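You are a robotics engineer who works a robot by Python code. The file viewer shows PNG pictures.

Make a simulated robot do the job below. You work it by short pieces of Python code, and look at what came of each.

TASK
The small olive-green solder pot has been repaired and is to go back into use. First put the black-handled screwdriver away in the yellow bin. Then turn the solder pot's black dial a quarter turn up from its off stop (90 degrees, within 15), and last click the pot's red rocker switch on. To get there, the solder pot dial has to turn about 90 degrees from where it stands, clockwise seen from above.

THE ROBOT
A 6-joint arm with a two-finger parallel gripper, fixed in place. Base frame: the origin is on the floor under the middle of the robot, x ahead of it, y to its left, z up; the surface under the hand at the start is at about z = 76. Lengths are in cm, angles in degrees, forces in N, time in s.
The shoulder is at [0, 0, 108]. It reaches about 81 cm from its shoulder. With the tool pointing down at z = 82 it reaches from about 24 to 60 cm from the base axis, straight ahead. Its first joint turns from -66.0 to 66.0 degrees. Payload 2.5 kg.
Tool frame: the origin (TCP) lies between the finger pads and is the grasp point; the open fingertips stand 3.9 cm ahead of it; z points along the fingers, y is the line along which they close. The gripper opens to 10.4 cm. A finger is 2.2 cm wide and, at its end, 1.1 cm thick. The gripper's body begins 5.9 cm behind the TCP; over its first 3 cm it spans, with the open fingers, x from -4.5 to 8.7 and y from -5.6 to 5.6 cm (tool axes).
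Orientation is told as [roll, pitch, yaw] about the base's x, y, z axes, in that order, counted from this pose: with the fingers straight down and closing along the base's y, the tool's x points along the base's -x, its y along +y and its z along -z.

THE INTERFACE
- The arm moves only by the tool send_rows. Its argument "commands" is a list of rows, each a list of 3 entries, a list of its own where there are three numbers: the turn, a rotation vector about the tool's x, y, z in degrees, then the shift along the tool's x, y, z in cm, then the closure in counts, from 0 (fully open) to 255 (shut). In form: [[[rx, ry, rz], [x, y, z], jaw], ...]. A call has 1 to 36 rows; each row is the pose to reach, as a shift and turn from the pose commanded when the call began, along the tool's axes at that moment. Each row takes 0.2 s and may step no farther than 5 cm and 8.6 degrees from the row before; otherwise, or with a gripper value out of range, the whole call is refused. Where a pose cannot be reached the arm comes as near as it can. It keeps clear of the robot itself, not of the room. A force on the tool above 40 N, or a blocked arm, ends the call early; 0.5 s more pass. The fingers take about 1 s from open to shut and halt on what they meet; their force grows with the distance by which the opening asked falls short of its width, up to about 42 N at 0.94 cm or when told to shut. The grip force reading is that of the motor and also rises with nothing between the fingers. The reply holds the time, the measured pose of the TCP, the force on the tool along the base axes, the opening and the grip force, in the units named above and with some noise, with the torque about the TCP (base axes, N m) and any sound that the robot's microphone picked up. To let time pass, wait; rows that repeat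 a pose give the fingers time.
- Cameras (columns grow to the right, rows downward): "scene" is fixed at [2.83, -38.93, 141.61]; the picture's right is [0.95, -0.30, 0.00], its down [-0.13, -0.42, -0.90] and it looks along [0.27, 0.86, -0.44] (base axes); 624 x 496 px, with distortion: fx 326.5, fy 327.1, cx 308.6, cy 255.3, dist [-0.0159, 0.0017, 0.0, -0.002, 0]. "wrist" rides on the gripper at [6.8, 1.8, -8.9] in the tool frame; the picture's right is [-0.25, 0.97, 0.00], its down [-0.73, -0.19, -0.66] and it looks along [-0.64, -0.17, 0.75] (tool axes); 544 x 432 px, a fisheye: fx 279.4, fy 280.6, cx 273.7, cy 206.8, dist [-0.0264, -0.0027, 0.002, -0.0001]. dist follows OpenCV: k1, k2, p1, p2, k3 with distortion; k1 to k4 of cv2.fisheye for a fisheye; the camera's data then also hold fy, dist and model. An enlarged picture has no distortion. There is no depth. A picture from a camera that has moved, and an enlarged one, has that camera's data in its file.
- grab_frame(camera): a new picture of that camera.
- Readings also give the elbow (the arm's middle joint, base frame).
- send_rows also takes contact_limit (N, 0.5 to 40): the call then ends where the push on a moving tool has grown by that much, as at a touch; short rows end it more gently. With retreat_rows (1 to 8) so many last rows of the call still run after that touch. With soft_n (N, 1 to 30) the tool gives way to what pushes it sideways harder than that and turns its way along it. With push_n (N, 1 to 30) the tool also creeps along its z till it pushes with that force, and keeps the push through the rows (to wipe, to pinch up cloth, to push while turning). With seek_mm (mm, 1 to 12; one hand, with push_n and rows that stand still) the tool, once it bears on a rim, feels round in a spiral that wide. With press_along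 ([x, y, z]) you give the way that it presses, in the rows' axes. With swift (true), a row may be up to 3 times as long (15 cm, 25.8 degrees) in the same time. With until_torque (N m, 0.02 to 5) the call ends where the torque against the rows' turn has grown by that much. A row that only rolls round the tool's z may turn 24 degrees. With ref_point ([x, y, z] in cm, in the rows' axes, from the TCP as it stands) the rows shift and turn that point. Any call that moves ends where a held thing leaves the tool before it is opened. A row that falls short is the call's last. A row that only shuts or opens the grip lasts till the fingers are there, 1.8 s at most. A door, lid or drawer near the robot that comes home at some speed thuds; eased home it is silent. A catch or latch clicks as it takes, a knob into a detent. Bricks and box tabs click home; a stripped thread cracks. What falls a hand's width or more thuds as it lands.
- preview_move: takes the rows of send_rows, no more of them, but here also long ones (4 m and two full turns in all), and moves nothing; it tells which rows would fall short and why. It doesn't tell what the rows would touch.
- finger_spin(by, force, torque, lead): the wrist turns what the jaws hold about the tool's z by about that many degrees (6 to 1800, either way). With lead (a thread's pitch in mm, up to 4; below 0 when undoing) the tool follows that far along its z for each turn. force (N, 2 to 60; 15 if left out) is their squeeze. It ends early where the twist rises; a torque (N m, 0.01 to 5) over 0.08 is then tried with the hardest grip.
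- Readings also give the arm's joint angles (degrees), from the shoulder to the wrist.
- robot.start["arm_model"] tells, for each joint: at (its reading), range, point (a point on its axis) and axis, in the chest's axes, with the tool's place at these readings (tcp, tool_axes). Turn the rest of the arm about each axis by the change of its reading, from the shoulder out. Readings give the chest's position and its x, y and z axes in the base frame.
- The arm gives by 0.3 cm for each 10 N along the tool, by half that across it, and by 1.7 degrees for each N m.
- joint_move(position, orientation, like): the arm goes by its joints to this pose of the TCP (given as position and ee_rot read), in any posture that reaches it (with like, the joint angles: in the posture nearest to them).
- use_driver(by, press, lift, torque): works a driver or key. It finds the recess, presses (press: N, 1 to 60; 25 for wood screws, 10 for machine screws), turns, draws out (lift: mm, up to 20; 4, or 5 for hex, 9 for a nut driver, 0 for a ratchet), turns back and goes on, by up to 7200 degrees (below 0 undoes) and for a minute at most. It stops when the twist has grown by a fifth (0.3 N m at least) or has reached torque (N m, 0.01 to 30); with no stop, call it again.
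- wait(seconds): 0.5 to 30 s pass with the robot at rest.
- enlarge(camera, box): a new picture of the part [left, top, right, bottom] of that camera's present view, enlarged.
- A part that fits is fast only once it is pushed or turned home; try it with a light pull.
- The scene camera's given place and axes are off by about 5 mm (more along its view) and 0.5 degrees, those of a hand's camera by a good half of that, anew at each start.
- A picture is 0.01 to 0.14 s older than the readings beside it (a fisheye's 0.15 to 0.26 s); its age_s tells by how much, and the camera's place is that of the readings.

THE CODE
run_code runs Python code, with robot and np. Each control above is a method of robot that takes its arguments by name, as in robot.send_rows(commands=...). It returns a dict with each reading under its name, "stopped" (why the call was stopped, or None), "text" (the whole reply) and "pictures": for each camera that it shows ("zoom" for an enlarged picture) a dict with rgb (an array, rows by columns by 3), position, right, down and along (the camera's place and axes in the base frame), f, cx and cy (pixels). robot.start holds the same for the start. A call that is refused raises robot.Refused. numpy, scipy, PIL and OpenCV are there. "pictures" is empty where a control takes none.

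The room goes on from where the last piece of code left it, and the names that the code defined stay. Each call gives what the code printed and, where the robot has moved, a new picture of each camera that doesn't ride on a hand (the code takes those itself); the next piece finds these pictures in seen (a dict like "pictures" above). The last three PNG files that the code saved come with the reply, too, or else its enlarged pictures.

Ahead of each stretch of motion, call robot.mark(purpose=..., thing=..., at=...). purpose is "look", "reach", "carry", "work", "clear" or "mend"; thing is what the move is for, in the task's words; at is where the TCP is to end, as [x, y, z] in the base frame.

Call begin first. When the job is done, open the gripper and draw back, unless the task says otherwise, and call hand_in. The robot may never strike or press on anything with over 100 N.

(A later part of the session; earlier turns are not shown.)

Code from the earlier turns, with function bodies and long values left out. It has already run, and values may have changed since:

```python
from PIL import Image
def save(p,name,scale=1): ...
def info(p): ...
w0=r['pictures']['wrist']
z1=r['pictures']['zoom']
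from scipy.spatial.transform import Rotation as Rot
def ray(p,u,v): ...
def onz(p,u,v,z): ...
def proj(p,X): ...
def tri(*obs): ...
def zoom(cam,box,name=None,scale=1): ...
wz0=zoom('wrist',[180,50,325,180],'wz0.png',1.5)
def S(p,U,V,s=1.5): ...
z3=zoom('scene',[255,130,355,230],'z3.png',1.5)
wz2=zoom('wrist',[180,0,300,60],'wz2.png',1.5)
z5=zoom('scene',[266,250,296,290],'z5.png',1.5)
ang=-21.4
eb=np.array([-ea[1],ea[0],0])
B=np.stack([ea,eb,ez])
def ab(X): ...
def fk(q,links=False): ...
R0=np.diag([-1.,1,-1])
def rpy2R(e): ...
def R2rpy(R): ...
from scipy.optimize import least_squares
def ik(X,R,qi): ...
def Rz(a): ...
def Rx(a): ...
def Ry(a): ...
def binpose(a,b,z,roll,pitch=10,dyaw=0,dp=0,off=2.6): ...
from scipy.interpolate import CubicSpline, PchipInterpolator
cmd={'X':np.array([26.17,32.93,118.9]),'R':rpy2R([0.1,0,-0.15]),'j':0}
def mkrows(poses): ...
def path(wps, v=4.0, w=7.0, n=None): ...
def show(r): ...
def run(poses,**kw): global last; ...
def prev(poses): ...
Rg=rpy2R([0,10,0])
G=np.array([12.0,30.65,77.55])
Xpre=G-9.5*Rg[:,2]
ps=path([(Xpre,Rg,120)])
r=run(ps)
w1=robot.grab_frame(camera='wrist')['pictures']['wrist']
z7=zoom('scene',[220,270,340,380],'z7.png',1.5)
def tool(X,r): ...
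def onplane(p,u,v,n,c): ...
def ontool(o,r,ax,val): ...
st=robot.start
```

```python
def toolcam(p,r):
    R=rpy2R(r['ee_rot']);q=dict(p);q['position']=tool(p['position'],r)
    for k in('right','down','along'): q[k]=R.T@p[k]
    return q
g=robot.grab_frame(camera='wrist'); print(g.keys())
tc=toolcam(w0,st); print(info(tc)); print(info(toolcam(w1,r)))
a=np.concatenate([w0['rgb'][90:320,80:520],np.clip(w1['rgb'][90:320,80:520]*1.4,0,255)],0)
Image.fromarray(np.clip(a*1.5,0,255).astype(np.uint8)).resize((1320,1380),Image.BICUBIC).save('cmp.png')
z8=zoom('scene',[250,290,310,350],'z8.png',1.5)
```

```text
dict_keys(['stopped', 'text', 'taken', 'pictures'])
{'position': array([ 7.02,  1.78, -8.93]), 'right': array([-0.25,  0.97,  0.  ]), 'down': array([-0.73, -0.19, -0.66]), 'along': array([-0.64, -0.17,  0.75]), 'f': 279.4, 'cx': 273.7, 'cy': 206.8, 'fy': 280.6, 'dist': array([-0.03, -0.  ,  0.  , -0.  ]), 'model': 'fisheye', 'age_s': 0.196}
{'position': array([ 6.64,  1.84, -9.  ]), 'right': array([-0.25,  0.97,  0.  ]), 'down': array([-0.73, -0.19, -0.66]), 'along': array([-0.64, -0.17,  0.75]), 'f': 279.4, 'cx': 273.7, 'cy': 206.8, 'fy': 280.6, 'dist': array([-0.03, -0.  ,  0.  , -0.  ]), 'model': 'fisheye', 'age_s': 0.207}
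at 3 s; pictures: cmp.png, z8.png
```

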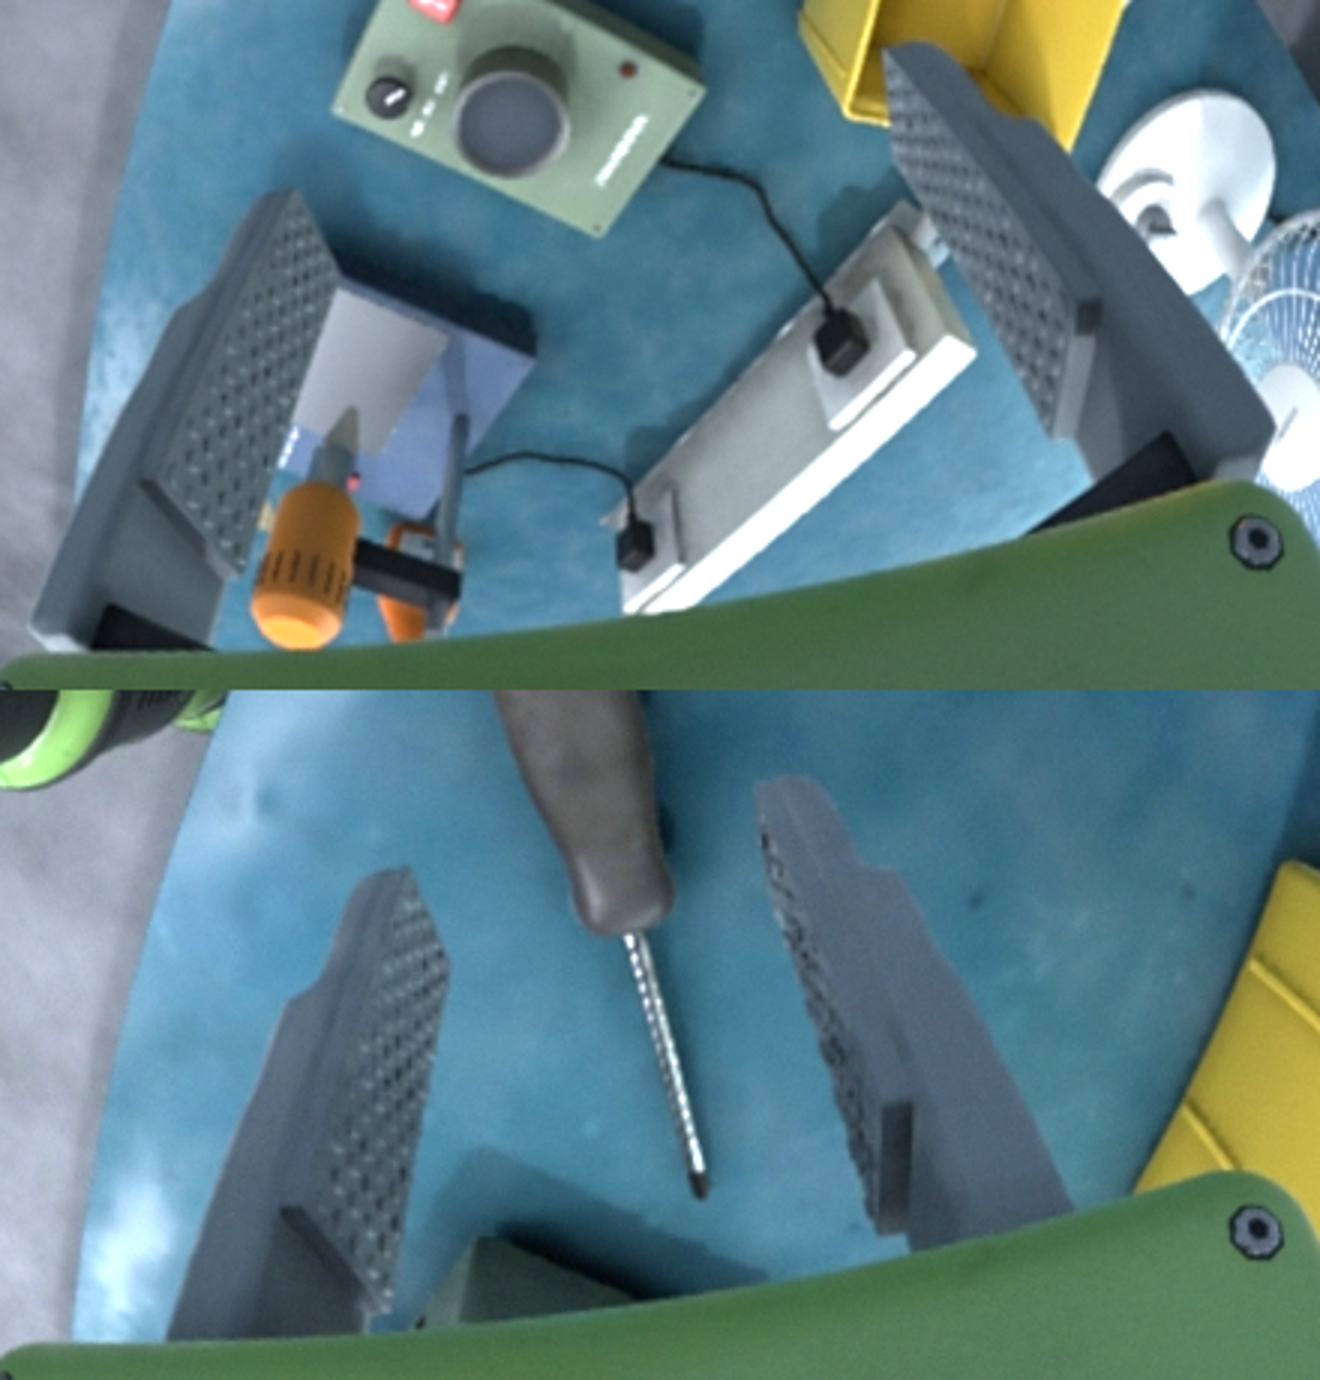

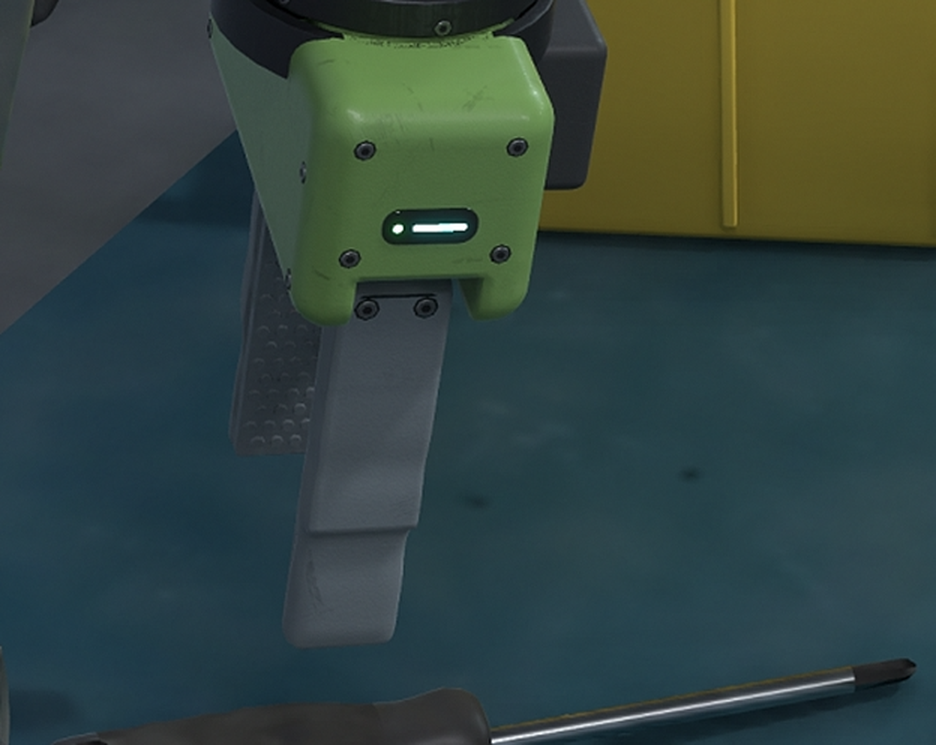

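```python
t1=toolcam(w1,r)
for k in('right','down','along'): tc[k]=(tc[k]+t1[k])/2
tc['position']=np.array([6.8,1.8,-8.9])
np.set_printoptions(precision=3); print(info(tc)); np.set_printoptions(precision=2)
def C(U,V): return np.array([(U+.5)/3-.5+80,((V%690)+.5)/3-.5+90])
F={'L tip':(C(298,188),C(411,866),-1),'L tip back':(C(341,272),C(452,965),-1),'L padtop':(C(142,482),C(282,1210),-1),'L step':(C(175,312),C(288,1000),-1),
'R tip':(C(883,48),C(756,785),1),'R padtop':(C(1076,303),C(884,1106),1),'R padtop2':(C(1100,299),C(912,1102),1),'R step':(C(1036,121),C(897,871),1),'R padtop back':(C(1052,438),C(878,1234),1)}
for k,(a,b,s) in F.items():
    f=lambda x:np.r_[proj(tc,x[:3])[0]-a,proj(tc,x[:3]+[0,-s*2.44,x[3]])[0]-b]
    print(k,least_squares(f,[1,5*s,0,0]).x)
```

```text
{'position': array([ 6.8,  1.8, -8.9]), 'right': array([-0.253,  0.967,  0.001]), 'down': array([-0.729, -0.19 , -0.658]), 'along': array([-0.636, -0.167,  0.753]), 'f': 279.4, 'cx': 273.7, 'cy': 206.8, 'fy': 280.6, 'dist': array([-0.026, -0.003,  0.002, -0.   ]), 'model': 'fisheye', 'age_s': 0.196}
L tip [ 1.09 -5.06  3.92 -0.84]
L tip back [-0.79 -4.96  3.76 -1.  ]
L padtop [ 1.09 -5.38 -2.97 -0.9 ]
L step [ 1.18 -6.34  0.63 -0.78]
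R tip [ 1.08  5.55  4.12 -0.98]
R padtop [ 1.09  5.57 -2.9  -0.94]
R padtop2 [ 1.16  5.82 -2.99 -0.93]
R step [ 1.17  6.8   0.71 -0.91]
R padtop back [-0.88  5.52 -3.01 -0.89]
at 3 s; pictures: none, as the robot has not moved
```

```python
def tipz(w): return 3.9-0.364*(10.4-w)/2
def jaw(w): return 255*(1-w/10.4)
stc={'position':[26.12,32.92,118.88],'ee_rot':[0.1,0,-0.15]}; rc={'position':[13.57,30.6,86.9],'ee_rot':[0,10,-0.1]}
z3t=toolcam(z3,stc); z8t=toolcam(z8,rc)
print(tri(S(z3t,524,304),S(z8t,349,258)),tri(S(z3t,623,298),S(z8t,500,254)))
print(tri(S(tc,158,647,2),S(z3t,485,337),S(z8t,288,279)),tri(S(tc,997,541,2),S(z3t,398,274)))
Xg=np.array([12.1,30.6,79.4])
robot.mark(purpose='reach',thing='black-handled screwdriver',at=Xg.tolist())
r=run(path([(Xg,Rg,jaw(4.7))],v=2.0))
w2=robot.grab_frame(camera='wrist')['pictures']['wrist']; save(w2,'w2.png',2)
if not r['stopped'] and abs(r['wrist_force'][2])<4:
    r=run([(Xg,Rg,jaw(2.1))])
w3=robot.grab_frame(camera='wrist')['pictures']['wrist']; save(w3,'w3.png',2)
z9=zoom('scene',[238,310,328,375],'z9.png',1.5)
```

```text
(array([ 1.85, -5.93, -8.36]), [0.03, 0.03]) (array([-1.13, -5.93, -8.34]), [0.01, 0.01])
(array([ 2.56, -4.39, -6.97]), [0.1, 0.18, 0.1]) (array([ 2.68,  4.8 , -7.07]), [0.15, 0.15])
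t: 4.8
position: [12.14, 30.66, 79.47]
ee_rot: [-0.2, 10.0, -0.3]
wrist_force: [-0.6, 0.0, 0.1]
wrist_torque: [0.0, 0.02, 0.0]
width: 4.81
grasp_force: 0.1
joint angles: [-62.9, 51.9, 0.0, 119.3, 29.1, 18.5, 25.4]
elbow: [12.42, 24.83, 126.22]
joints allow a turn about the tool's z of: [150.0, -200.0]
chest position: [-0.03, -0.06, 107.91]
chest axes: [[1.0, 0.0, 0.0], [0.0, 1.0, 0.0], [0.0, 0.0, 1.0]]
cmd [12.1 30.6 79.4] [-0. 10.  0.]
t: 5.6
position: [12.13, 30.66, 79.44]
ee_rot: [-0.2, 10.0, -0.3]
wrist_force: [-0.5, 0.4, 0.4]
mean force: [-0.16, 0.16, 0.07]
wrist_torque: [0.0, 0.01, 0.01]
width: 3.39
grasp_force: 41.9
joint angles: [-62.9, 52.0, 0.0, 119.3, 29.3, 18.5, 25.2]
elbow: [12.42, 24.83, 126.22]
joints allow a turn about the tool's z of: [150.0, -200.0]
chest position: [-0.03, -0.06, 107.91]
chest axes: [[1.0, 0.0, 0.0], [0.0, 1.0, 0.0], [0.0, 0.0, 1.0]]
cmd [12.1 30.6 79.4] [ 0. 10.  0.]
at 6 s; pictures: scene, w2.png, w3.png, z9.png
```

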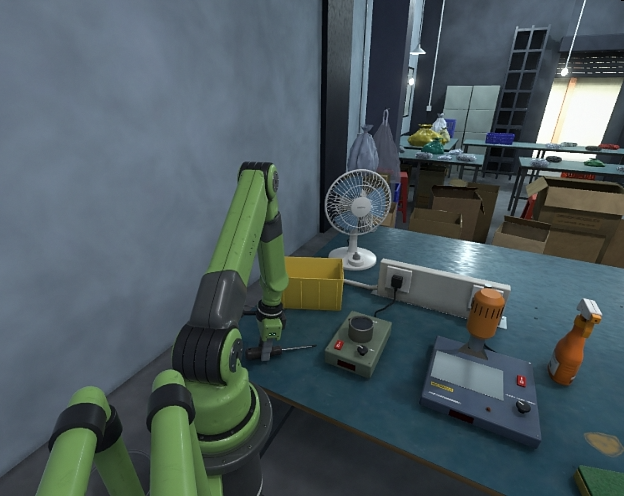

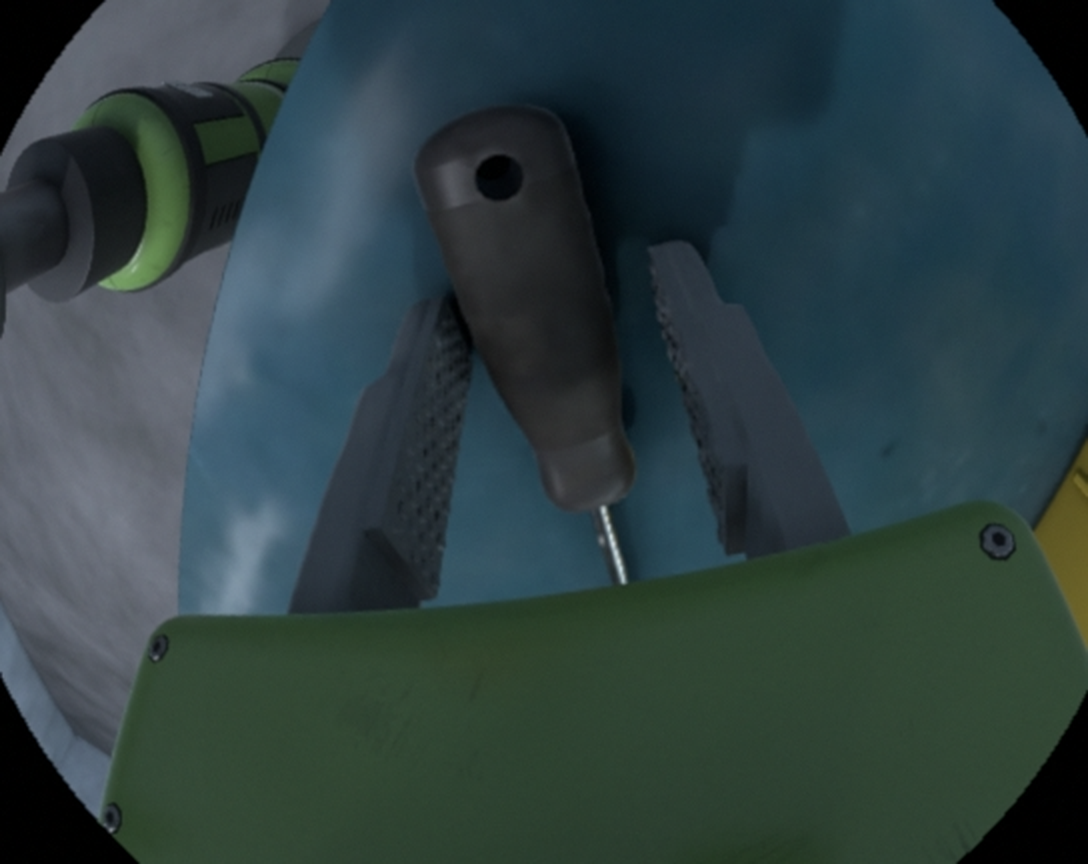

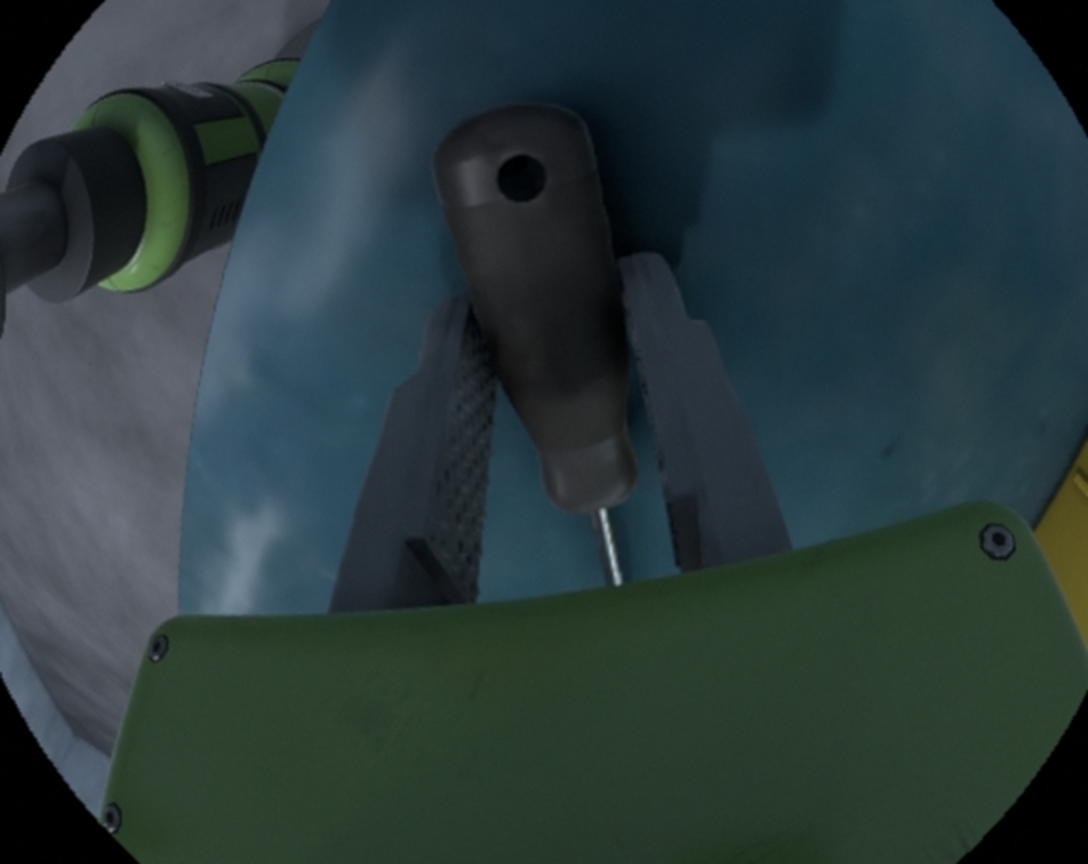

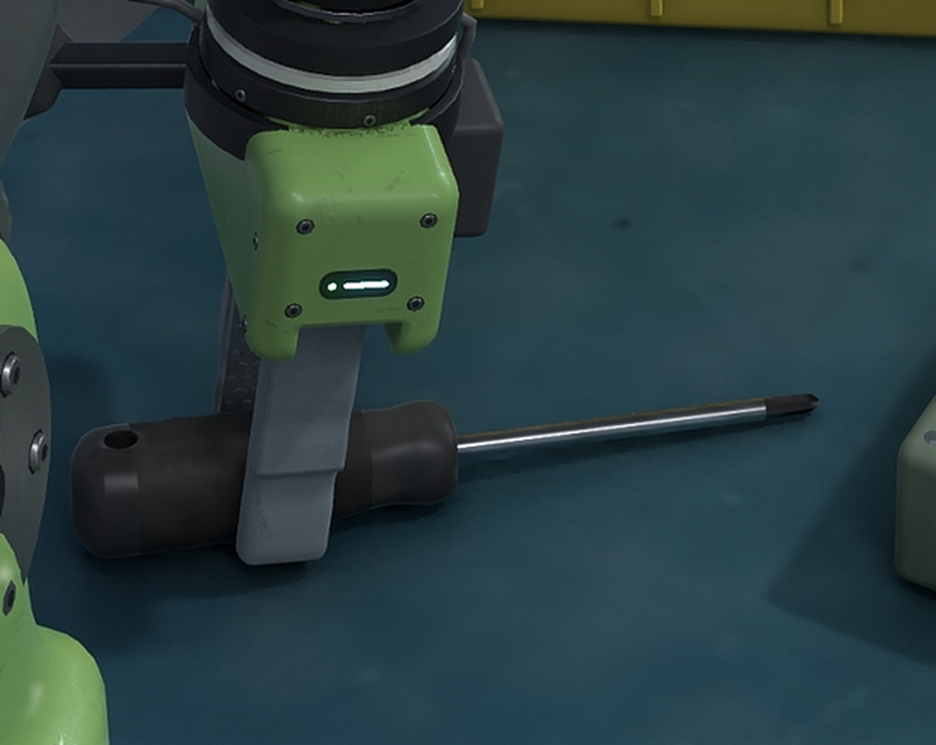

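```python
rg={'position':[12.13,30.65,79.44],'ee_rot':[-0.2,10,-0.3]}
def fixcam(rr):
    R=rpy2R(rr['ee_rot']);q=dict(tc);q['position']=np.array(rr['position'])+R@tc['position']
    for k in('right','down','along'): q[k]=R@tc[k]
    return q
w3f=fixcam(rg)
print('hole',tri(S(z9,121,438),S(w3f,521,178,2)),'neck',tri(S(z9,458,444),S(w3f,600,508,2)))
print('tip',onz(*S(z9,819,402),76.7),onz(*S(z9,819,402),76.9),'shaft',onz(*S(w3f,615,584,2),77.1),'butt',onz(*S(z9,71,490),77.8))
tipT=tool([26.85,30.05,76.72],rg); buttT=tool([6.5,31.0,77.85],rg); GT=tool([11.85,30.68,77.65],rg); print(tipT,buttT,GT)
body=np.array([[x,y,z] for x in np.linspace(-2.3,2.3,5) for y in (-5.6,5.6) for z in np.linspace(-6.2,-12,59)])
def binpose(a,b,z,roll,dyaw=0,dp=0):
    R=Rz(ang+dyaw)@Ry(dp)@Rx(roll)@Ry(10)@R0
    return B.T@np.array([a,b,z])-R@GT,R
def chk(X,R,wd=3.4):
    q,e=ik(X,R,[-60,80,0,30,0,60,50])
    W=(body@R.T+X)@B.T; lo=W[W[:,2]<88.9]
    fn=np.array([[x,s*(wd/2+1.0),tipz(wd)] for x in(-.9,.9) for s in(-1,1)])@R.T+X
    print(X,'q',q.round(0),round(e,2),'clr',(round(lo[:,1].min()-55.5,2),round(69.4-lo[:,1].max(),2)) if len(lo) else None,'tip',ab(X+R@tipT),'butt',ab(X+R@buttT),'fing',fn[:,2].min().round(2))
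for b,roll in ((64.5,14),(65,16),(65.3,17),(65.5,18),(66,19),(66,20),(66.5,21),(66.8,22)):
    print(b,roll,end=' ');chk(*binpose(5.0,b,78.3,roll),4.4)
```

```text
hole (array([ 7.93, 31.26, 79.42]), [0.04, 0.04]) neck (array([16.89, 30.69, 77.52]), [0.23, 0.23])
tip [26.82 29.99 76.7 ] [26.74 29.78 76.9 ] shaft [20.94 30.52 77.1 ] butt [ 6.48 31.51 77.8 ]
[-14.97  -0.52   0.12] [5.27 0.33 2.54] [-0.03  0.03  1.81]
64.5 14 [28.28 57.69 80.03] q [-60.  93.   0.  11.  -8.  76.  54.] 0.05 clr (np.float64(0.55), np.float64(1.31)) tip [20.   64.18 77.26] butt [-0.35 64.74 78.57] fing 76.42
65 16 [28.44 58.1  80.01] q [-60.  89.   0.  19.  -4.  69.  55.] 0.0 clr (np.float64(0.6), np.float64(1.12)) tip [20.   64.72 77.25] butt [-0.35 65.23 78.57] fing 76.32
65.3 17 [28.54 58.35 80.  ] q [-60.  89.   0.  20.  -3.  66.  55.] 0.0 clr (np.float64(0.69), np.float64(0.97)) tip [20.   65.04 77.25] butt [-0.35 65.52 78.58] fing 76.27
65.5 18 [28.6  58.51 79.99] q [-60.  88.   0.  23.  -2.  63.  55.] 0.0 clr (np.float64(0.65), np.float64(0.92)) tip [20.   65.26 77.24] butt [-0.35 65.72 78.58] fing 76.22
66 19 [28.77 58.95 79.98] q [-60.  89.   0.  20.  -2.  64.  55.] 0.0 clr (np.float64(0.9), np.float64(0.58)) tip [20.   65.78 77.24] butt [-0.35 66.21 78.59] fing 76.18
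66 20 [28.76 58.92 79.97] q [-60.  87.   0.  26.   1.  59.  55.] 0.0 clr (np.float64(0.65), np.float64(0.73)) tip [20.   65.79 77.23] butt [-0.35 66.21 78.59] fing 76.13
66.5 21 [28.93 59.36 79.96] q [-60.  88.   0.  24.   1.  59.  55.] 0.0 clr (np.float64(0.9), np.float64(0.39)) tip [20.   66.31 77.23] butt [-0.35 66.7  78.59] fing 76.08
66.8 22 [29.03 59.61 79.95] q [-60.  88.   0.  24.   2.  57.  55.] 0.0 clr (np.float64(0.94), np.float64(0.25)) tip [20.   66.63 77.23] butt [-0.35 67.   78.6 ] fing 76.04
at 6 s; pictures: none, as the robot has not moved
```

```python
print('fan hub',tri(S(z3,885,575),S(w0,1017,463,2)),'left edge',tri(S(z3,620,560),S(w0,1062,320,2)))
J=jaw(2.1)
Xh,Rh=binpose(4.0,64.3,92.5,16)
Rm=lambda f: Rg@Rot.from_rotvec(Rot.from_matrix(Rg.T@Rh).as_rotvec()*f).as_matrix()
ps=path([([13.8,31.8,87.5],Rm(0.02),J),([20.5,44,95.5],Rm(0.5),J),(Xh,Rh,J)],v=3.6,w=6)
print(len(ps)); q=np.array(last['joint angles'])
ok=True
for X,R,j in ps:
    q,e=ik(X,R,q); ok&=e<0.05; print(X,q.round(0),round(e,2),ab(X+R@tipT))
pv=robot.preview_move(commands=mkrows(ps))['text'];print(pv)
if ok and 'every row is in reach' in pv:
    robot.mark(purpose='carry',thing='black-handled screwdriver',at=binpose(5.0,65,78.6,16)[0].round(1).tolist())
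    r=run(ps)
    w4=robot.grab_frame(camera='wrist')['pictures']['wrist']; save(w4,'w4.png',2)
    z10=zoom('scene',[258,215,358,315],'z10.png',1.5)
```

```text
fan hub (array([ 57.77,  69.86, 102.65]), [0.22, 0.22]) left edge (array([ 40.44,  65.41, 105.77]), [1.41, 1.41])
17
[12.15 30.6  79.85] [-63.  51.   0. 120.  28.  19.  26.] 0.0 [14.05 37.81 77.13]
[12.32 30.65 81.11] [-63.  49.   0. 120.  24.  21.  29.] 0.0 [14.19 37.92 78.39]
[12.63 30.83 83.  ] [-62.  46.   0. 120.  19.  24.  32.] 0.0 [14.41 38.19 80.28]
[13.11 31.21 85.26] [-62.  42.   0. 119.  14.  29.  35.] 0.0 [14.74 38.69 82.54]
[13.79 31.79 87.47] [-61.  39.   0. 117.  10.  34.  36.] 0.0 [15.17 39.43 84.76]
[14.75 33.   89.6 ] [-61.  37.   0. 114.   7.  39.  38.] 0.0 [15.69 40.74 86.91]
[16.08 35.28 91.84] [-60.  36.   0. 109.   4.  45.  39.] 0.0 [16.22 42.94 89.2 ]
[17.64 38.31 93.82] [-60.  37.   0. 101.   2.  50.  41.] 0.0 [16.74 45.77 91.22]
[19.28 41.6  95.15] [-60.  39.   0.  93.   1.  54.  43.] 0.0 [17.21 48.81 92.57]
[20.81 44.6  95.5 ] [-60.  43.   0.  85.   0.  56.  46.] 0.0 [17.65 51.62 92.92]
[22.24 47.41 95.48] [-60.  47.   0.  77.  -0.  58.  48.] 0.0 [18.03 54.26 92.89]
[23.58 50.1  95.37] [-60.  51.   0.  69.  -1.  61.  50.] 0.0 [18.34 56.79 92.76]
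[24.78 52.57 95.16] [-60.  55.   0.  60.  -2.  64.  52.] 0.0 [18.59 59.11 92.51]
[25.79 54.7  94.87] [-61.  60.   0.  52.  -4.  67.  53.] 0.0 [18.77 61.1  92.18]
[26.57 56.36 94.56] [-61.  64.   0.  43.  -5.  70.  55.] 0.0 [18.9  62.66 91.83]
[27.08 57.43 94.31] [-61.  68.   0.  37.  -7.  73.  55.] 0.0 [18.98 63.66 91.56]
[27.25 57.81 94.21] [-61.  69.   0.  34.  -7.  75.  55.] 0.0 [19.   64.02 91.45]
every row is in reach
t: 9.4
position: [27.22, 57.67, 94.33]
ee_rot: [16.2, 9.7, -18.6]
wrist_force: [-0.7, 0.2, -1.1]
wrist_torque: [-0.01, 0.01, -0.02]
width: 3.39
grasp_force: 42.1
joint angles: [-60.9, 68.6, 0.0, 34.5, -7.1, 74.2, 55.4]
elbow: [15.45, 27.47, 117.11]
joints allow a turn about the tool's z of: [110.0, -220.0]
chest position: [-0.03, -0.06, 107.91]
chest axes: [[1.0, 0.0, 0.0], [0.0, 1.0, 0.0], [0.0, 0.0, 1.0]]
cmd [27.25 57.81 94.21] [ 16.23   9.61 -18.62]
at 9 s; pictures: scene, w4.png, z10.png
```

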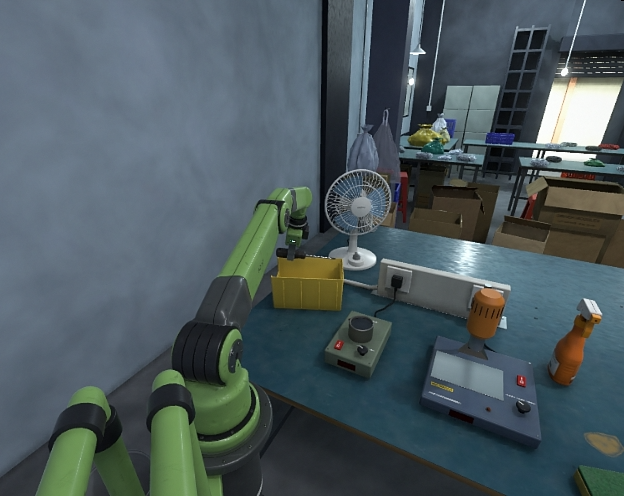

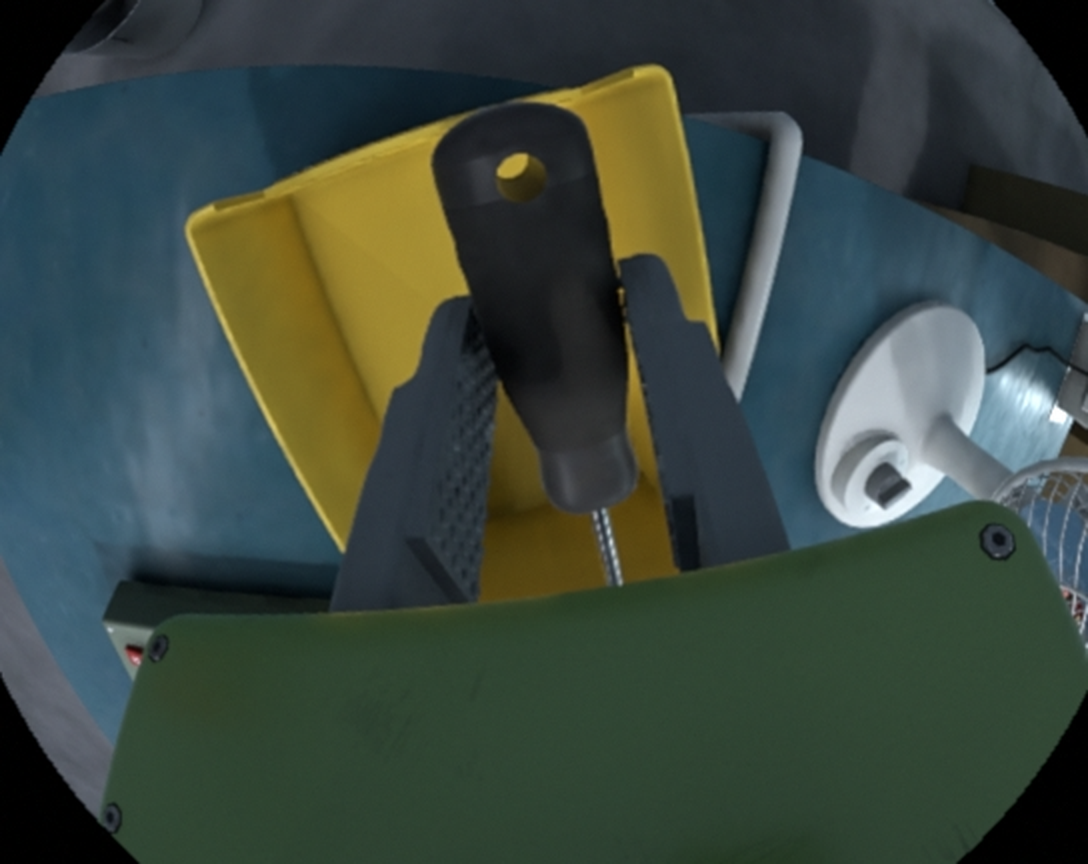

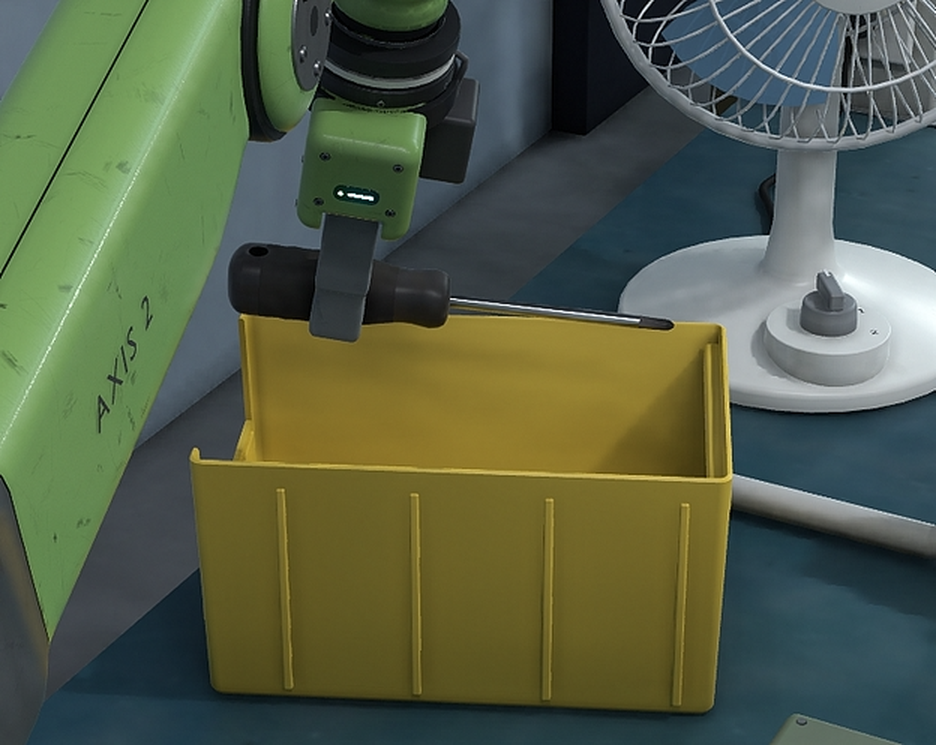

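```python
rh={'position':[27.23,57.73,94.28],'ee_rot':[16.2,9.65,-18.6]}
w4f=fixcam(rh)
print('near notch top',ab(tri(S(w4f,214,207,2),S(z5,290,468))[0]),'far notch top',ab(tri(S(w4f,634,70,2),S(z5,399,145))[0]))
for z in (88.6,88.9):
  for n,(u,v) in {'near rim':(200,258),'near rim2':(270,408),'near rim3':(340,540),'far rim':(675,100),'far rim2':(705,270),'near notch':(214,209),'far notch':(634,73)}.items():
    print(n,ab(onz(*S(w4f,u,v,2),z)))
print('front wall',ab(onz(*S(w4f,380,143,2),83.3)),ab(onz(*S(w4f,380,153,2),83.3)))
print('floor',ab(onz(*S(w4f,292,197,2),76.3)),ab(onz(*S(w4f,520,514,2),76.3)),ab(onz(*S(w4f,372,405,2),76.3)))
print('scene tip',ab(onplane(*S(z10,675,325),eb,64.0)),'butt',ab(onplane(*S(z10,229,277),eb,64.4)))
for a,b,z in ((4.3,64.5,88.5),(5.0,64.6,85.5),(5.05,64.8,81),(5.05,64.9,80),(5.05,65.0,78.6)): chk(*binpose(a,b,z,16))
print(fk(ik(*binpose(5.05,65,78.6,16),last['joint angles'])[0],True)[2])
```

```text
near notch top [-1.78 56.64 88.56] far notch top [-1.8  69.22 88.59]
near rim [-0.51 55.67 88.6 ]
near rim2 [ 4.67 55.74 88.6 ]
near rim3 [10.22 55.59 88.6 ]
far rim [-0.56 70.32 88.6 ]
far rim2 [ 5.   70.23 88.6 ]
near notch [-1.64 56.65 88.6 ]
far notch [-1.59 69.23 88.6 ]
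near rim [-0.51 55.8  88.9 ]
near rim2 [ 4.57 55.87 88.9 ]
near rim3 [10.01 55.73 88.9 ]
far rim [-0.56 70.18 88.9 ]
far rim2 [ 4.89 70.09 88.9 ]
near notch [-1.62 56.76 88.9 ]
far notch [-1.58 69.1  88.9 ]
front wall [-1.69 61.45 83.3 ] [-1.33 61.34 83.3 ]
floor [-1.06 56.07 76.3 ] [21.41 61.54 76.3 ] [10.99 55.91 76.3 ]
scene tip [19.02 64.   91.64] butt [-1.44 64.4  93.17]
[27.61 57.89 90.21] q [-61.  73.   0.  34.  -5.  70.  56.] 0.0 clr None tip [19.3  64.22 87.45] butt [-1.05 64.73 88.77] fing 86.83
[28.29 57.73 87.21] q [-60.  76.   0.  32.  -4.  68.  55.] 0.0 clr None tip [20.   64.32 84.45] butt [-0.35 64.83 85.77] fing 83.83
[28.41 57.9  82.71] q [-60.  83.   0.  27.  -3.  66.  55.] 0.0 clr (np.float64(1.19), np.float64(12.08)) tip [20.05 64.52 79.95] butt [-0.3  65.03 81.27] fing 79.33
[28.45 57.99 81.71] q [-60.  85.   0.  25.  -4.  67.  55.] 0.0 clr (np.float64(0.99), np.float64(1.22)) tip [20.05 64.62 78.95] butt [-0.3  65.13 80.27] fing 78.33
[28.49 58.08 80.31] q [-60.  89.   0.  19.  -4.  68.  55.] 0.0 clr (np.float64(0.68), np.float64(1.12)) tip [20.05 64.72 77.55] butt [-0.3  65.23 78.87] fing 76.93
[array([-0.03, -0.06, 96.41]), array([ -0.03,  -0.06, 107.91]), array([  4.92,   8.51, 108.12]), array([ 16.52,  28.55, 105.88]), array([ 21.06,  36.4 , 105.78]), array([ 29.79,  51.5 , 100.05]), array([29.4 , 53.51, 93.99])]
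at 9 s; pictures: none, as the robot has not moved
```

```python
W=[binpose(4.4,64.7,88.5,16.3),binpose(5.1,64.9,85.5,16.7),binpose(5.2,65.3,81.8,17.3)]
Xf,Rf=binpose(5.2,65.6,78.6,17.6); chk(Xf,Rf,4.4)
ps=path([(X,R,J) for X,R in W],v=2.0)
pv=robot.preview_move(commands=mkrows(ps+[(Xf,Rf,J)]))['text'];print(pv)
if 'every row is in reach' in pv:
    r=run(ps)
    if not r['stopped'] and np.linalg.norm(np.array(r['wrist_force'])-[0,0,-1])<2.5:
        r=run(path([(Xf,Rf,J)],n=6),contact_limit=3)
    w5=robot.grab_frame(camera='wrist')['pictures']['wrist']; save(w5,'w5.png',2)
    z11=zoom('scene',[258,235,358,315],'z11.png',1.5)
```

```text
[28.83 58.54 80.3 ] q [-60.  90.   0.  18.  -3.  67.  55.] 0.0 clr (np.float64(0.94), np.float64(0.76)) tip [20.2  65.35 77.54] butt [-0.15 65.82 78.88] fing 76.54
every row is in reach
t: 11.7
position: [28.66, 58.3, 83.44]
ee_rot: [17.3, 9.6, -18.4]
wrist_force: [0.4, -0.5, -1.0]
wrist_torque: [0.0, 0.01, 0.0]
width: 3.39
grasp_force: 41.7
joint angles: [-59.8, 82.5, 0.0, 27.1, -2.6, 65.7, 54.7]
elbow: [16.7, 28.35, 109.52]
joints allow a turn about the tool's z of: [110.0, -220.0]
chest position: [-0.03, -0.06, 107.91]
chest axes: [[1.0, 0.0, 0.0], [0.0, 1.0, 0.0], [0.0, 0.0, 1.0]]
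cmd [28.72 58.27 83.5 ] [ 17.55   9.54 -18.4 ]
t: 13.7
position: [28.82, 58.53, 80.27]
ee_rot: [17.7, 9.8, -18.2]
wrist_force: [0.0, 0.3, -0.7]
wrist_torque: [0.04, 0.03, 0.03]
width: 3.39
grasp_force: 42.0
joint angles: [-59.8, 89.7, 0.0, 17.9, -3.4, 67.5, 54.6]
elbow: [16.69, 28.64, 105.25]
joints allow a turn about the tool's z of: [110.0, -220.0]
chest position: [-0.03, -0.06, 107.91]
chest axes: [[1.0, 0.0, 0.0], [0.0, 1.0, 0.0], [0.0, 0.0, 1.0]]
cmd [28.83 58.54 80.3 ] [ 17.85   9.53 -18.35]
at 14 s; pictures: scene, w5.png, z11.png
```

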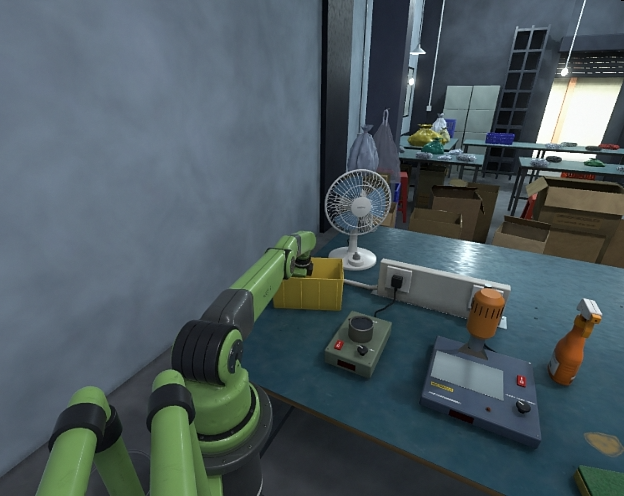

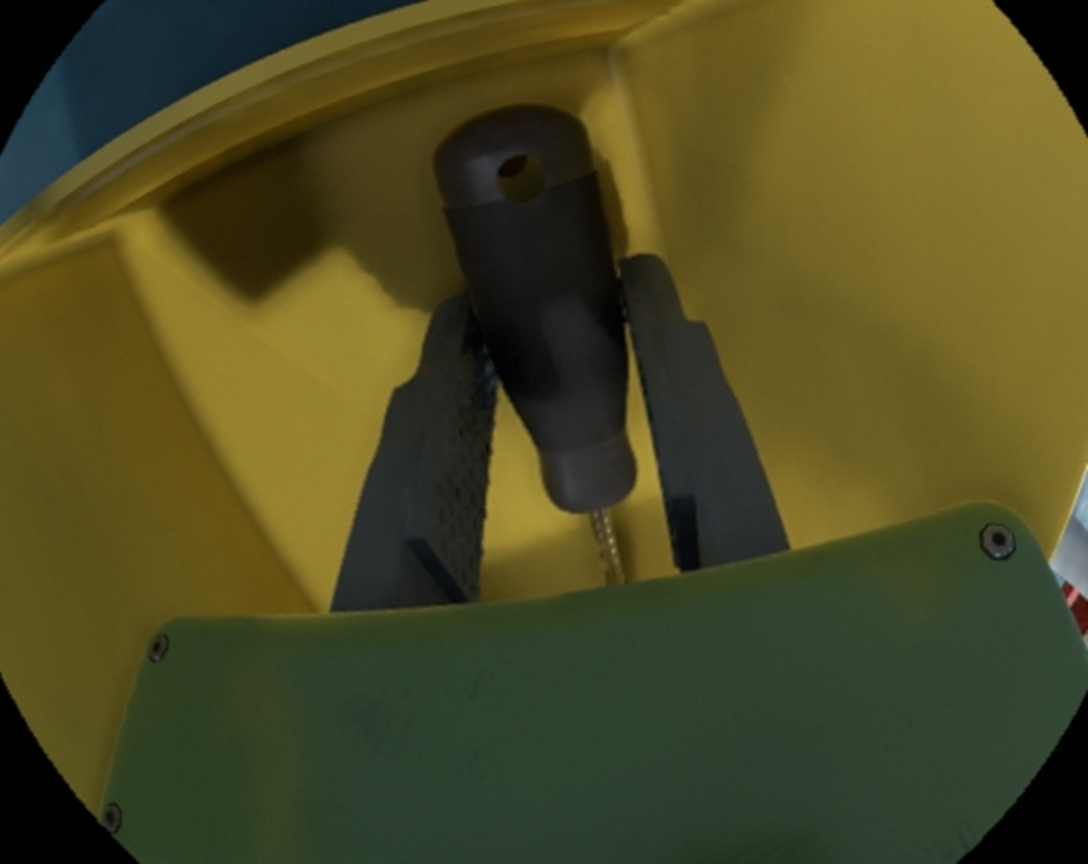

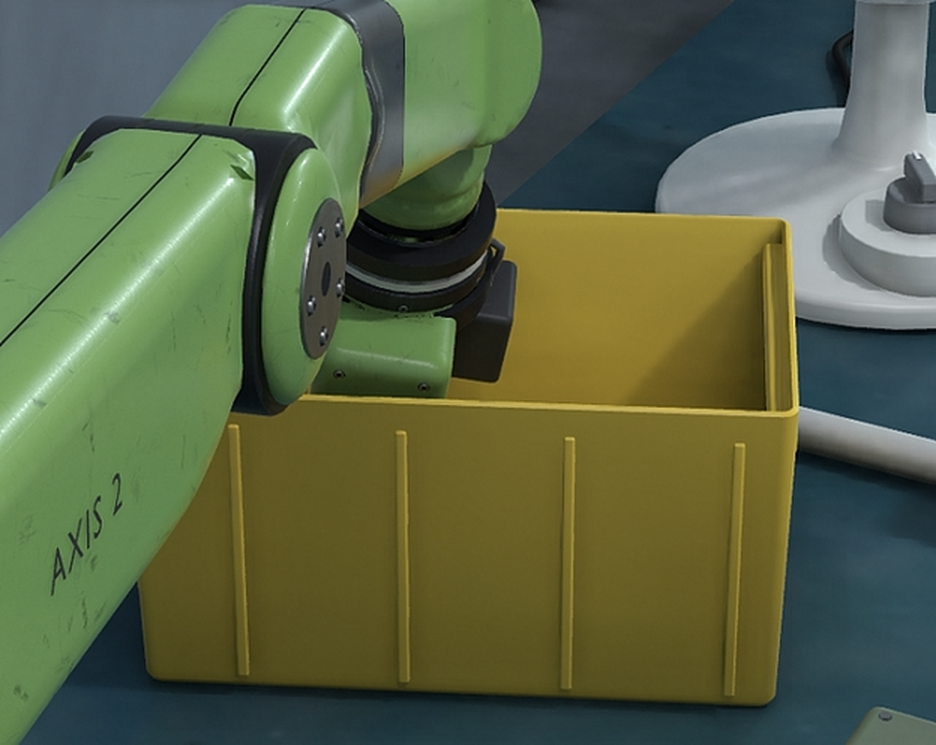

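```python
Xu,Ru=binpose(5.2,64.0,93.0,14)
robot.mark(purpose='clear',thing='black-handled screwdriver',at=Xu.round(1).tolist())
r=run([(Xf,Rf,jaw(4.4))])
w6=robot.grab_frame(camera='wrist')['pictures']['wrist']; save(w6,'w6.png',2)
for y in (-60,-70,-150,-160,-135): print(y,ik(np.array([35.45,18.75,84.3]),rpy2R([0,0,y]),[-28,55,0,100,0,40,-y]))
```

```text
t: 14.5
position: [28.82, 58.53, 80.27]
ee_rot: [17.8, 9.8, -18.2]
wrist_force: [0.3, -0.2, -0.1]
mean force: [-0.29, 0.05, -0.13]
wrist_torque: [0.01, 0.0, 0.03]
width: 4.43
grasp_force: 0.1
joint angles: [-59.8, 89.6, 0.0, 18.0, -3.3, 67.5, 54.6]
elbow: [16.69, 28.61, 105.41]
joints allow a turn about the tool's z of: [110.0, -220.0]
chest position: [-0.03, -0.06, 107.91]
chest axes: [[1.0, 0.0, 0.0], [0.0, 1.0, 0.0], [0.0, 0.0, 1.0]]
cmd [28.83 58.54 80.3 ] [ 17.85   9.53 -18.35]
-60 (array([-27.93,  47.17,   0.  , 107.32,  -7.51,  29.56,  80.41]), np.float64(1.756880518955478e-13))
-70 (array([-27.93,  47.17,   0.  , 107.32,  -7.51,  29.55,  90.41]), np.float64(3.221428131157273e-13))
-150 (array([-27.93,  47.17,   0.  , 107.33,  -7.51,  29.55, 170.41]), np.float64(5.7228547278029596e-12))
-160 (array([-26.27,  47.22,   0.  , 107.23,  -1.37,  29.89, 172.  ]), np.float64(1.0299011755731171))
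-135 (array([-27.93,  47.17,   0.  , 107.33,  -7.51,  29.55, 155.41]), np.float64(2.0000987035034737e-11))
at 15 s; pictures: scene, w6.png
```

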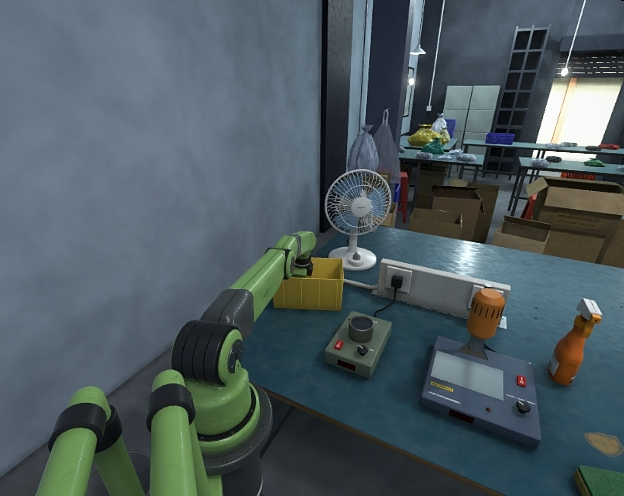

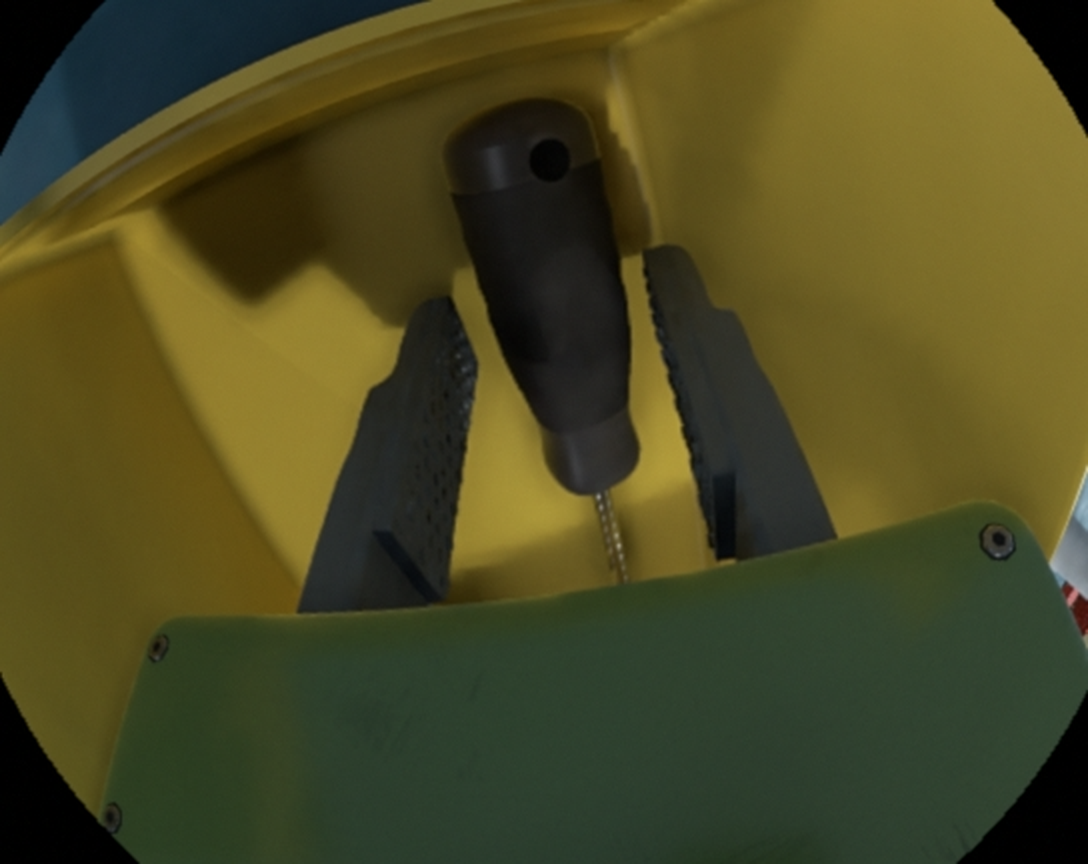

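```python
def circ(Q):
    Q=np.array(Q)[:,:2];s=least_squares(lambda x:np.linalg.norm(Q-x[:2],axis=1)-x[2],[*Q.mean(0),1]);return s.x
print('dial',circ([onz(*S(wz0,u,v),82.7) for u,v in((170,492),(249,496),(208,455),(211,533))]))
print('pot',circ([onz(*S(wz0,u,v),85.1) for u,v in((317,545),(516,545),(415,454),(418,638))]),circ([onz(z1,u,v,85.1) for u,v in((244,131),(391,140),(315,90),(320,181))]))
print('dial scene',onz(z1,294,287,82.65),onz(z1,358,290,82.65))
D=np.array([35.45,18.75]); Rd=rpy2R([0,0,115]); J2=jaw(4.4)
X1,R1=binpose(5.2,65.0,81.8,17.3); X2,R2=binpose(5.3,64.0,88,16); 
Rm=lambda f: R2@Rot.from_rotvec(Rot.from_matrix(R2.T@Rd).as_rotvec()*f).as_matrix()
wps=[(X1,R1,J2),(X2,R2,J2),([28.6,54,96],Rm(0.1),J2),([32,37,97],Rm(0.55),J2),([D[0],D[1],91],Rd,J2)]
ps=path(wps,v=3.5,w=7.5)
print(len(ps)); q=np.array(last['joint angles']);ok=True;pr=(cmd['X'],cmd['R'])
for X,R,j in ps:
    q,e=ik(X,R,q); ok&=e<0.05
    fn=(np.array([[x,s*3.3,2.8] for x in(-1.1,1.1) for s in(-1,1)])@R.T+X)@B.T
    print(X,q.round(0),round(e,2),'finger b,z',fn[:,1].min().round(1),fn[:,2].min().round(1),'step',round(np.linalg.norm(X-pr[0]),1),round(np.degrees(Rot.from_matrix(pr[1].T@R).magnitude()),1));pr=(X,R)
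prev(ps)
```

```text
dial [35.34 18.81  1.4 ]
pot [38.12 25.69  3.38] [38.24 25.88  3.45]
dial scene [34.08 19.15 82.65] [36.71 18.13 82.65]
32
[28.81 58.51 80.5 ] [-60.  89.   0.  20.  -3.  66.  55.] 0.0 finger b,z 62.6 76.7 step 0.2 0.0
[28.77 58.4  81.11] [-60.  86.   0.  23.  -2.  65.  55.] 0.0 finger b,z 62.5 77.3 step 0.6 0.0
[28.7  58.23 82.08] [-60.  84.   0.  27.  -2.  64.  55.] 0.0 finger b,z 62.3 78.3 step 1.0 0.1
[28.62 58.01 83.4 ] [-60.  81.   0.  31.  -1.  63.  55.] 0.0 finger b,z 62.1 79.6 step 1.3 0.1
[28.53 57.77 85.06] [-60.  78.   0.  34.  -2.  63.  55.] 0.0 finger b,z 61.8 81.3 step 1.7 0.3
[28.43 57.52 87.02] [-60.  75.   0.  36.  -2.  65.  55.] 0.0 finger b,z 61.5 83.3 step 2.0 0.4
[28.36 57.17 89.21] [-60.  72.   0.  37.  -4.  67.  55.] 0.0 finger b,z 61.1 85.5 step 2.2 0.5
[28.38 56.45 91.82] [-59.  69.   0.  39.  -5.  70.  52.] 0.0 finger b,z 60.4 88.1 step 2.7 1.8
[28.48 55.21 94.74] [-58.  64.   0.  42.  -5.  72.  44.] 0.0 finger b,z 59.2 91.0 step 3.2 6.1
[28.63 53.75 96.04] [-57.  61.   0.  46.  -5.  73.  36.] 0.0 finger b,z 57.8 92.3 step 2.0 6.7
[28.83 52.18 96.27] [-56.  59.   0.  51.  -4.  72.  29.] 0.0 finger b,z 56.3 92.6 step 1.6 6.2
[29.12 50.44 96.47] [-55.  57.   0.  55.  -4.  72.  20.] 0.0 finger b,z 54.8 92.8 step 1.8 6.6
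[29.49 48.53 96.63] [-54.  54.   0.  59.  -4.  72.  12.] 0.0 finger b,z 53.2 93.0 step 1.9 7.0
[29.93 46.5  96.77] [-52.  52.   0.  63.  -4.  71.   3.] 0.0 finger b,z 51.5 93.2 step 2.1 7.3
[30.4  44.38 96.87] [-50.  50.   0.  67.  -4.  71.  -6.] 0.0 finger b,z 49.9 93.3 step 2.2 7.4
[30.89 42.21 96.94] [-49.  48.   0.  70.  -5.  71. -15.] 0.0 finger b,z 48.2 93.5 step 2.2 7.5
[31.37 40.03 96.98] [-47.  46.   0.  74.  -6.  70. -24.] 0.0 finger b,z 46.6 93.6 step 2.2 7.5
[31.83 37.88 97.  ] [-45.  45.   0.  77.  -7.  69. -32.] 0.0 finger b,z 45.1 93.6 step 2.2 7.4
[32.23 35.8  96.96] [-44.  43.   0.  81.  -7.  68. -40.] 0.0 finger b,z 43.6 93.6 step 2.1 7.2
[32.63 33.75 96.73] [-42.  42.   0.  84.  -8.  67. -47.] 0.0 finger b,z 42.2 93.4 step 2.1 7.0
[33.01 31.75 96.33] [-41.  40.   0.  87.  -9.  64. -55.] 0.0 finger b,z 40.3 93.1 step 2.1 6.8
[33.38 29.83 95.79] [-39.  39.   0.  90.  -9.  62. -61.] 0.0 finger b,z 38.3 92.6 step 2.0 6.5
[33.73 27.99 95.17] [-37.  39.   0.  93. -10.  59. -67.] 0.0 finger b,z 36.4 92.1 step 2.0 6.2
[34.05 26.26 94.5 ] [-36.  38.   0.  96. -10.  56. -73.] 0.0 finger b,z 34.6 91.5 step 1.9 5.8
[34.35 24.66 93.83] [-34.  38.   0.  98. -10.  53. -78.] 0.0 finger b,z 33.0 90.8 step 1.8 5.3
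[34.62 23.21 93.17] [-33.  38.   0. 101. -10.  50. -83.] 0.0 finger b,z 31.6 90.2 step 1.6 4.8
[34.86 21.93 92.57] [-32.  38.   0. 103. -10.  48. -87.] 0.0 finger b,z 30.3 89.7 step 1.4 4.2
[35.06 20.84 92.04] [-30.  38.   0. 104. -10.  45. -91.] 0.0 finger b,z 29.2 89.2 step 1.2 3.6
[35.23 19.95 91.6 ] [-29.  38.   0. 105. -11.  44. -94.] 0.0 finger b,z 28.4 88.8 step 1.0 2.9
[35.35 19.3  91.27] [-29.  38.   0. 106. -11.  42. -96.] 0.0 finger b,z 27.8 88.5 step 0.7 2.1
[35.42 18.89 91.07] [-28.  38.   0. 107. -11.  41. -97.] 0.0 finger b,z 27.4 88.3 step 0.5 1.3
[35.45 18.75 91.  ] [-28.  38.   0. 107. -11.  41. -98.] 0.0 finger b,z 27.2 88.2 step 0.2 0.5
every row is in reach
at 15 s; pictures: scene
```

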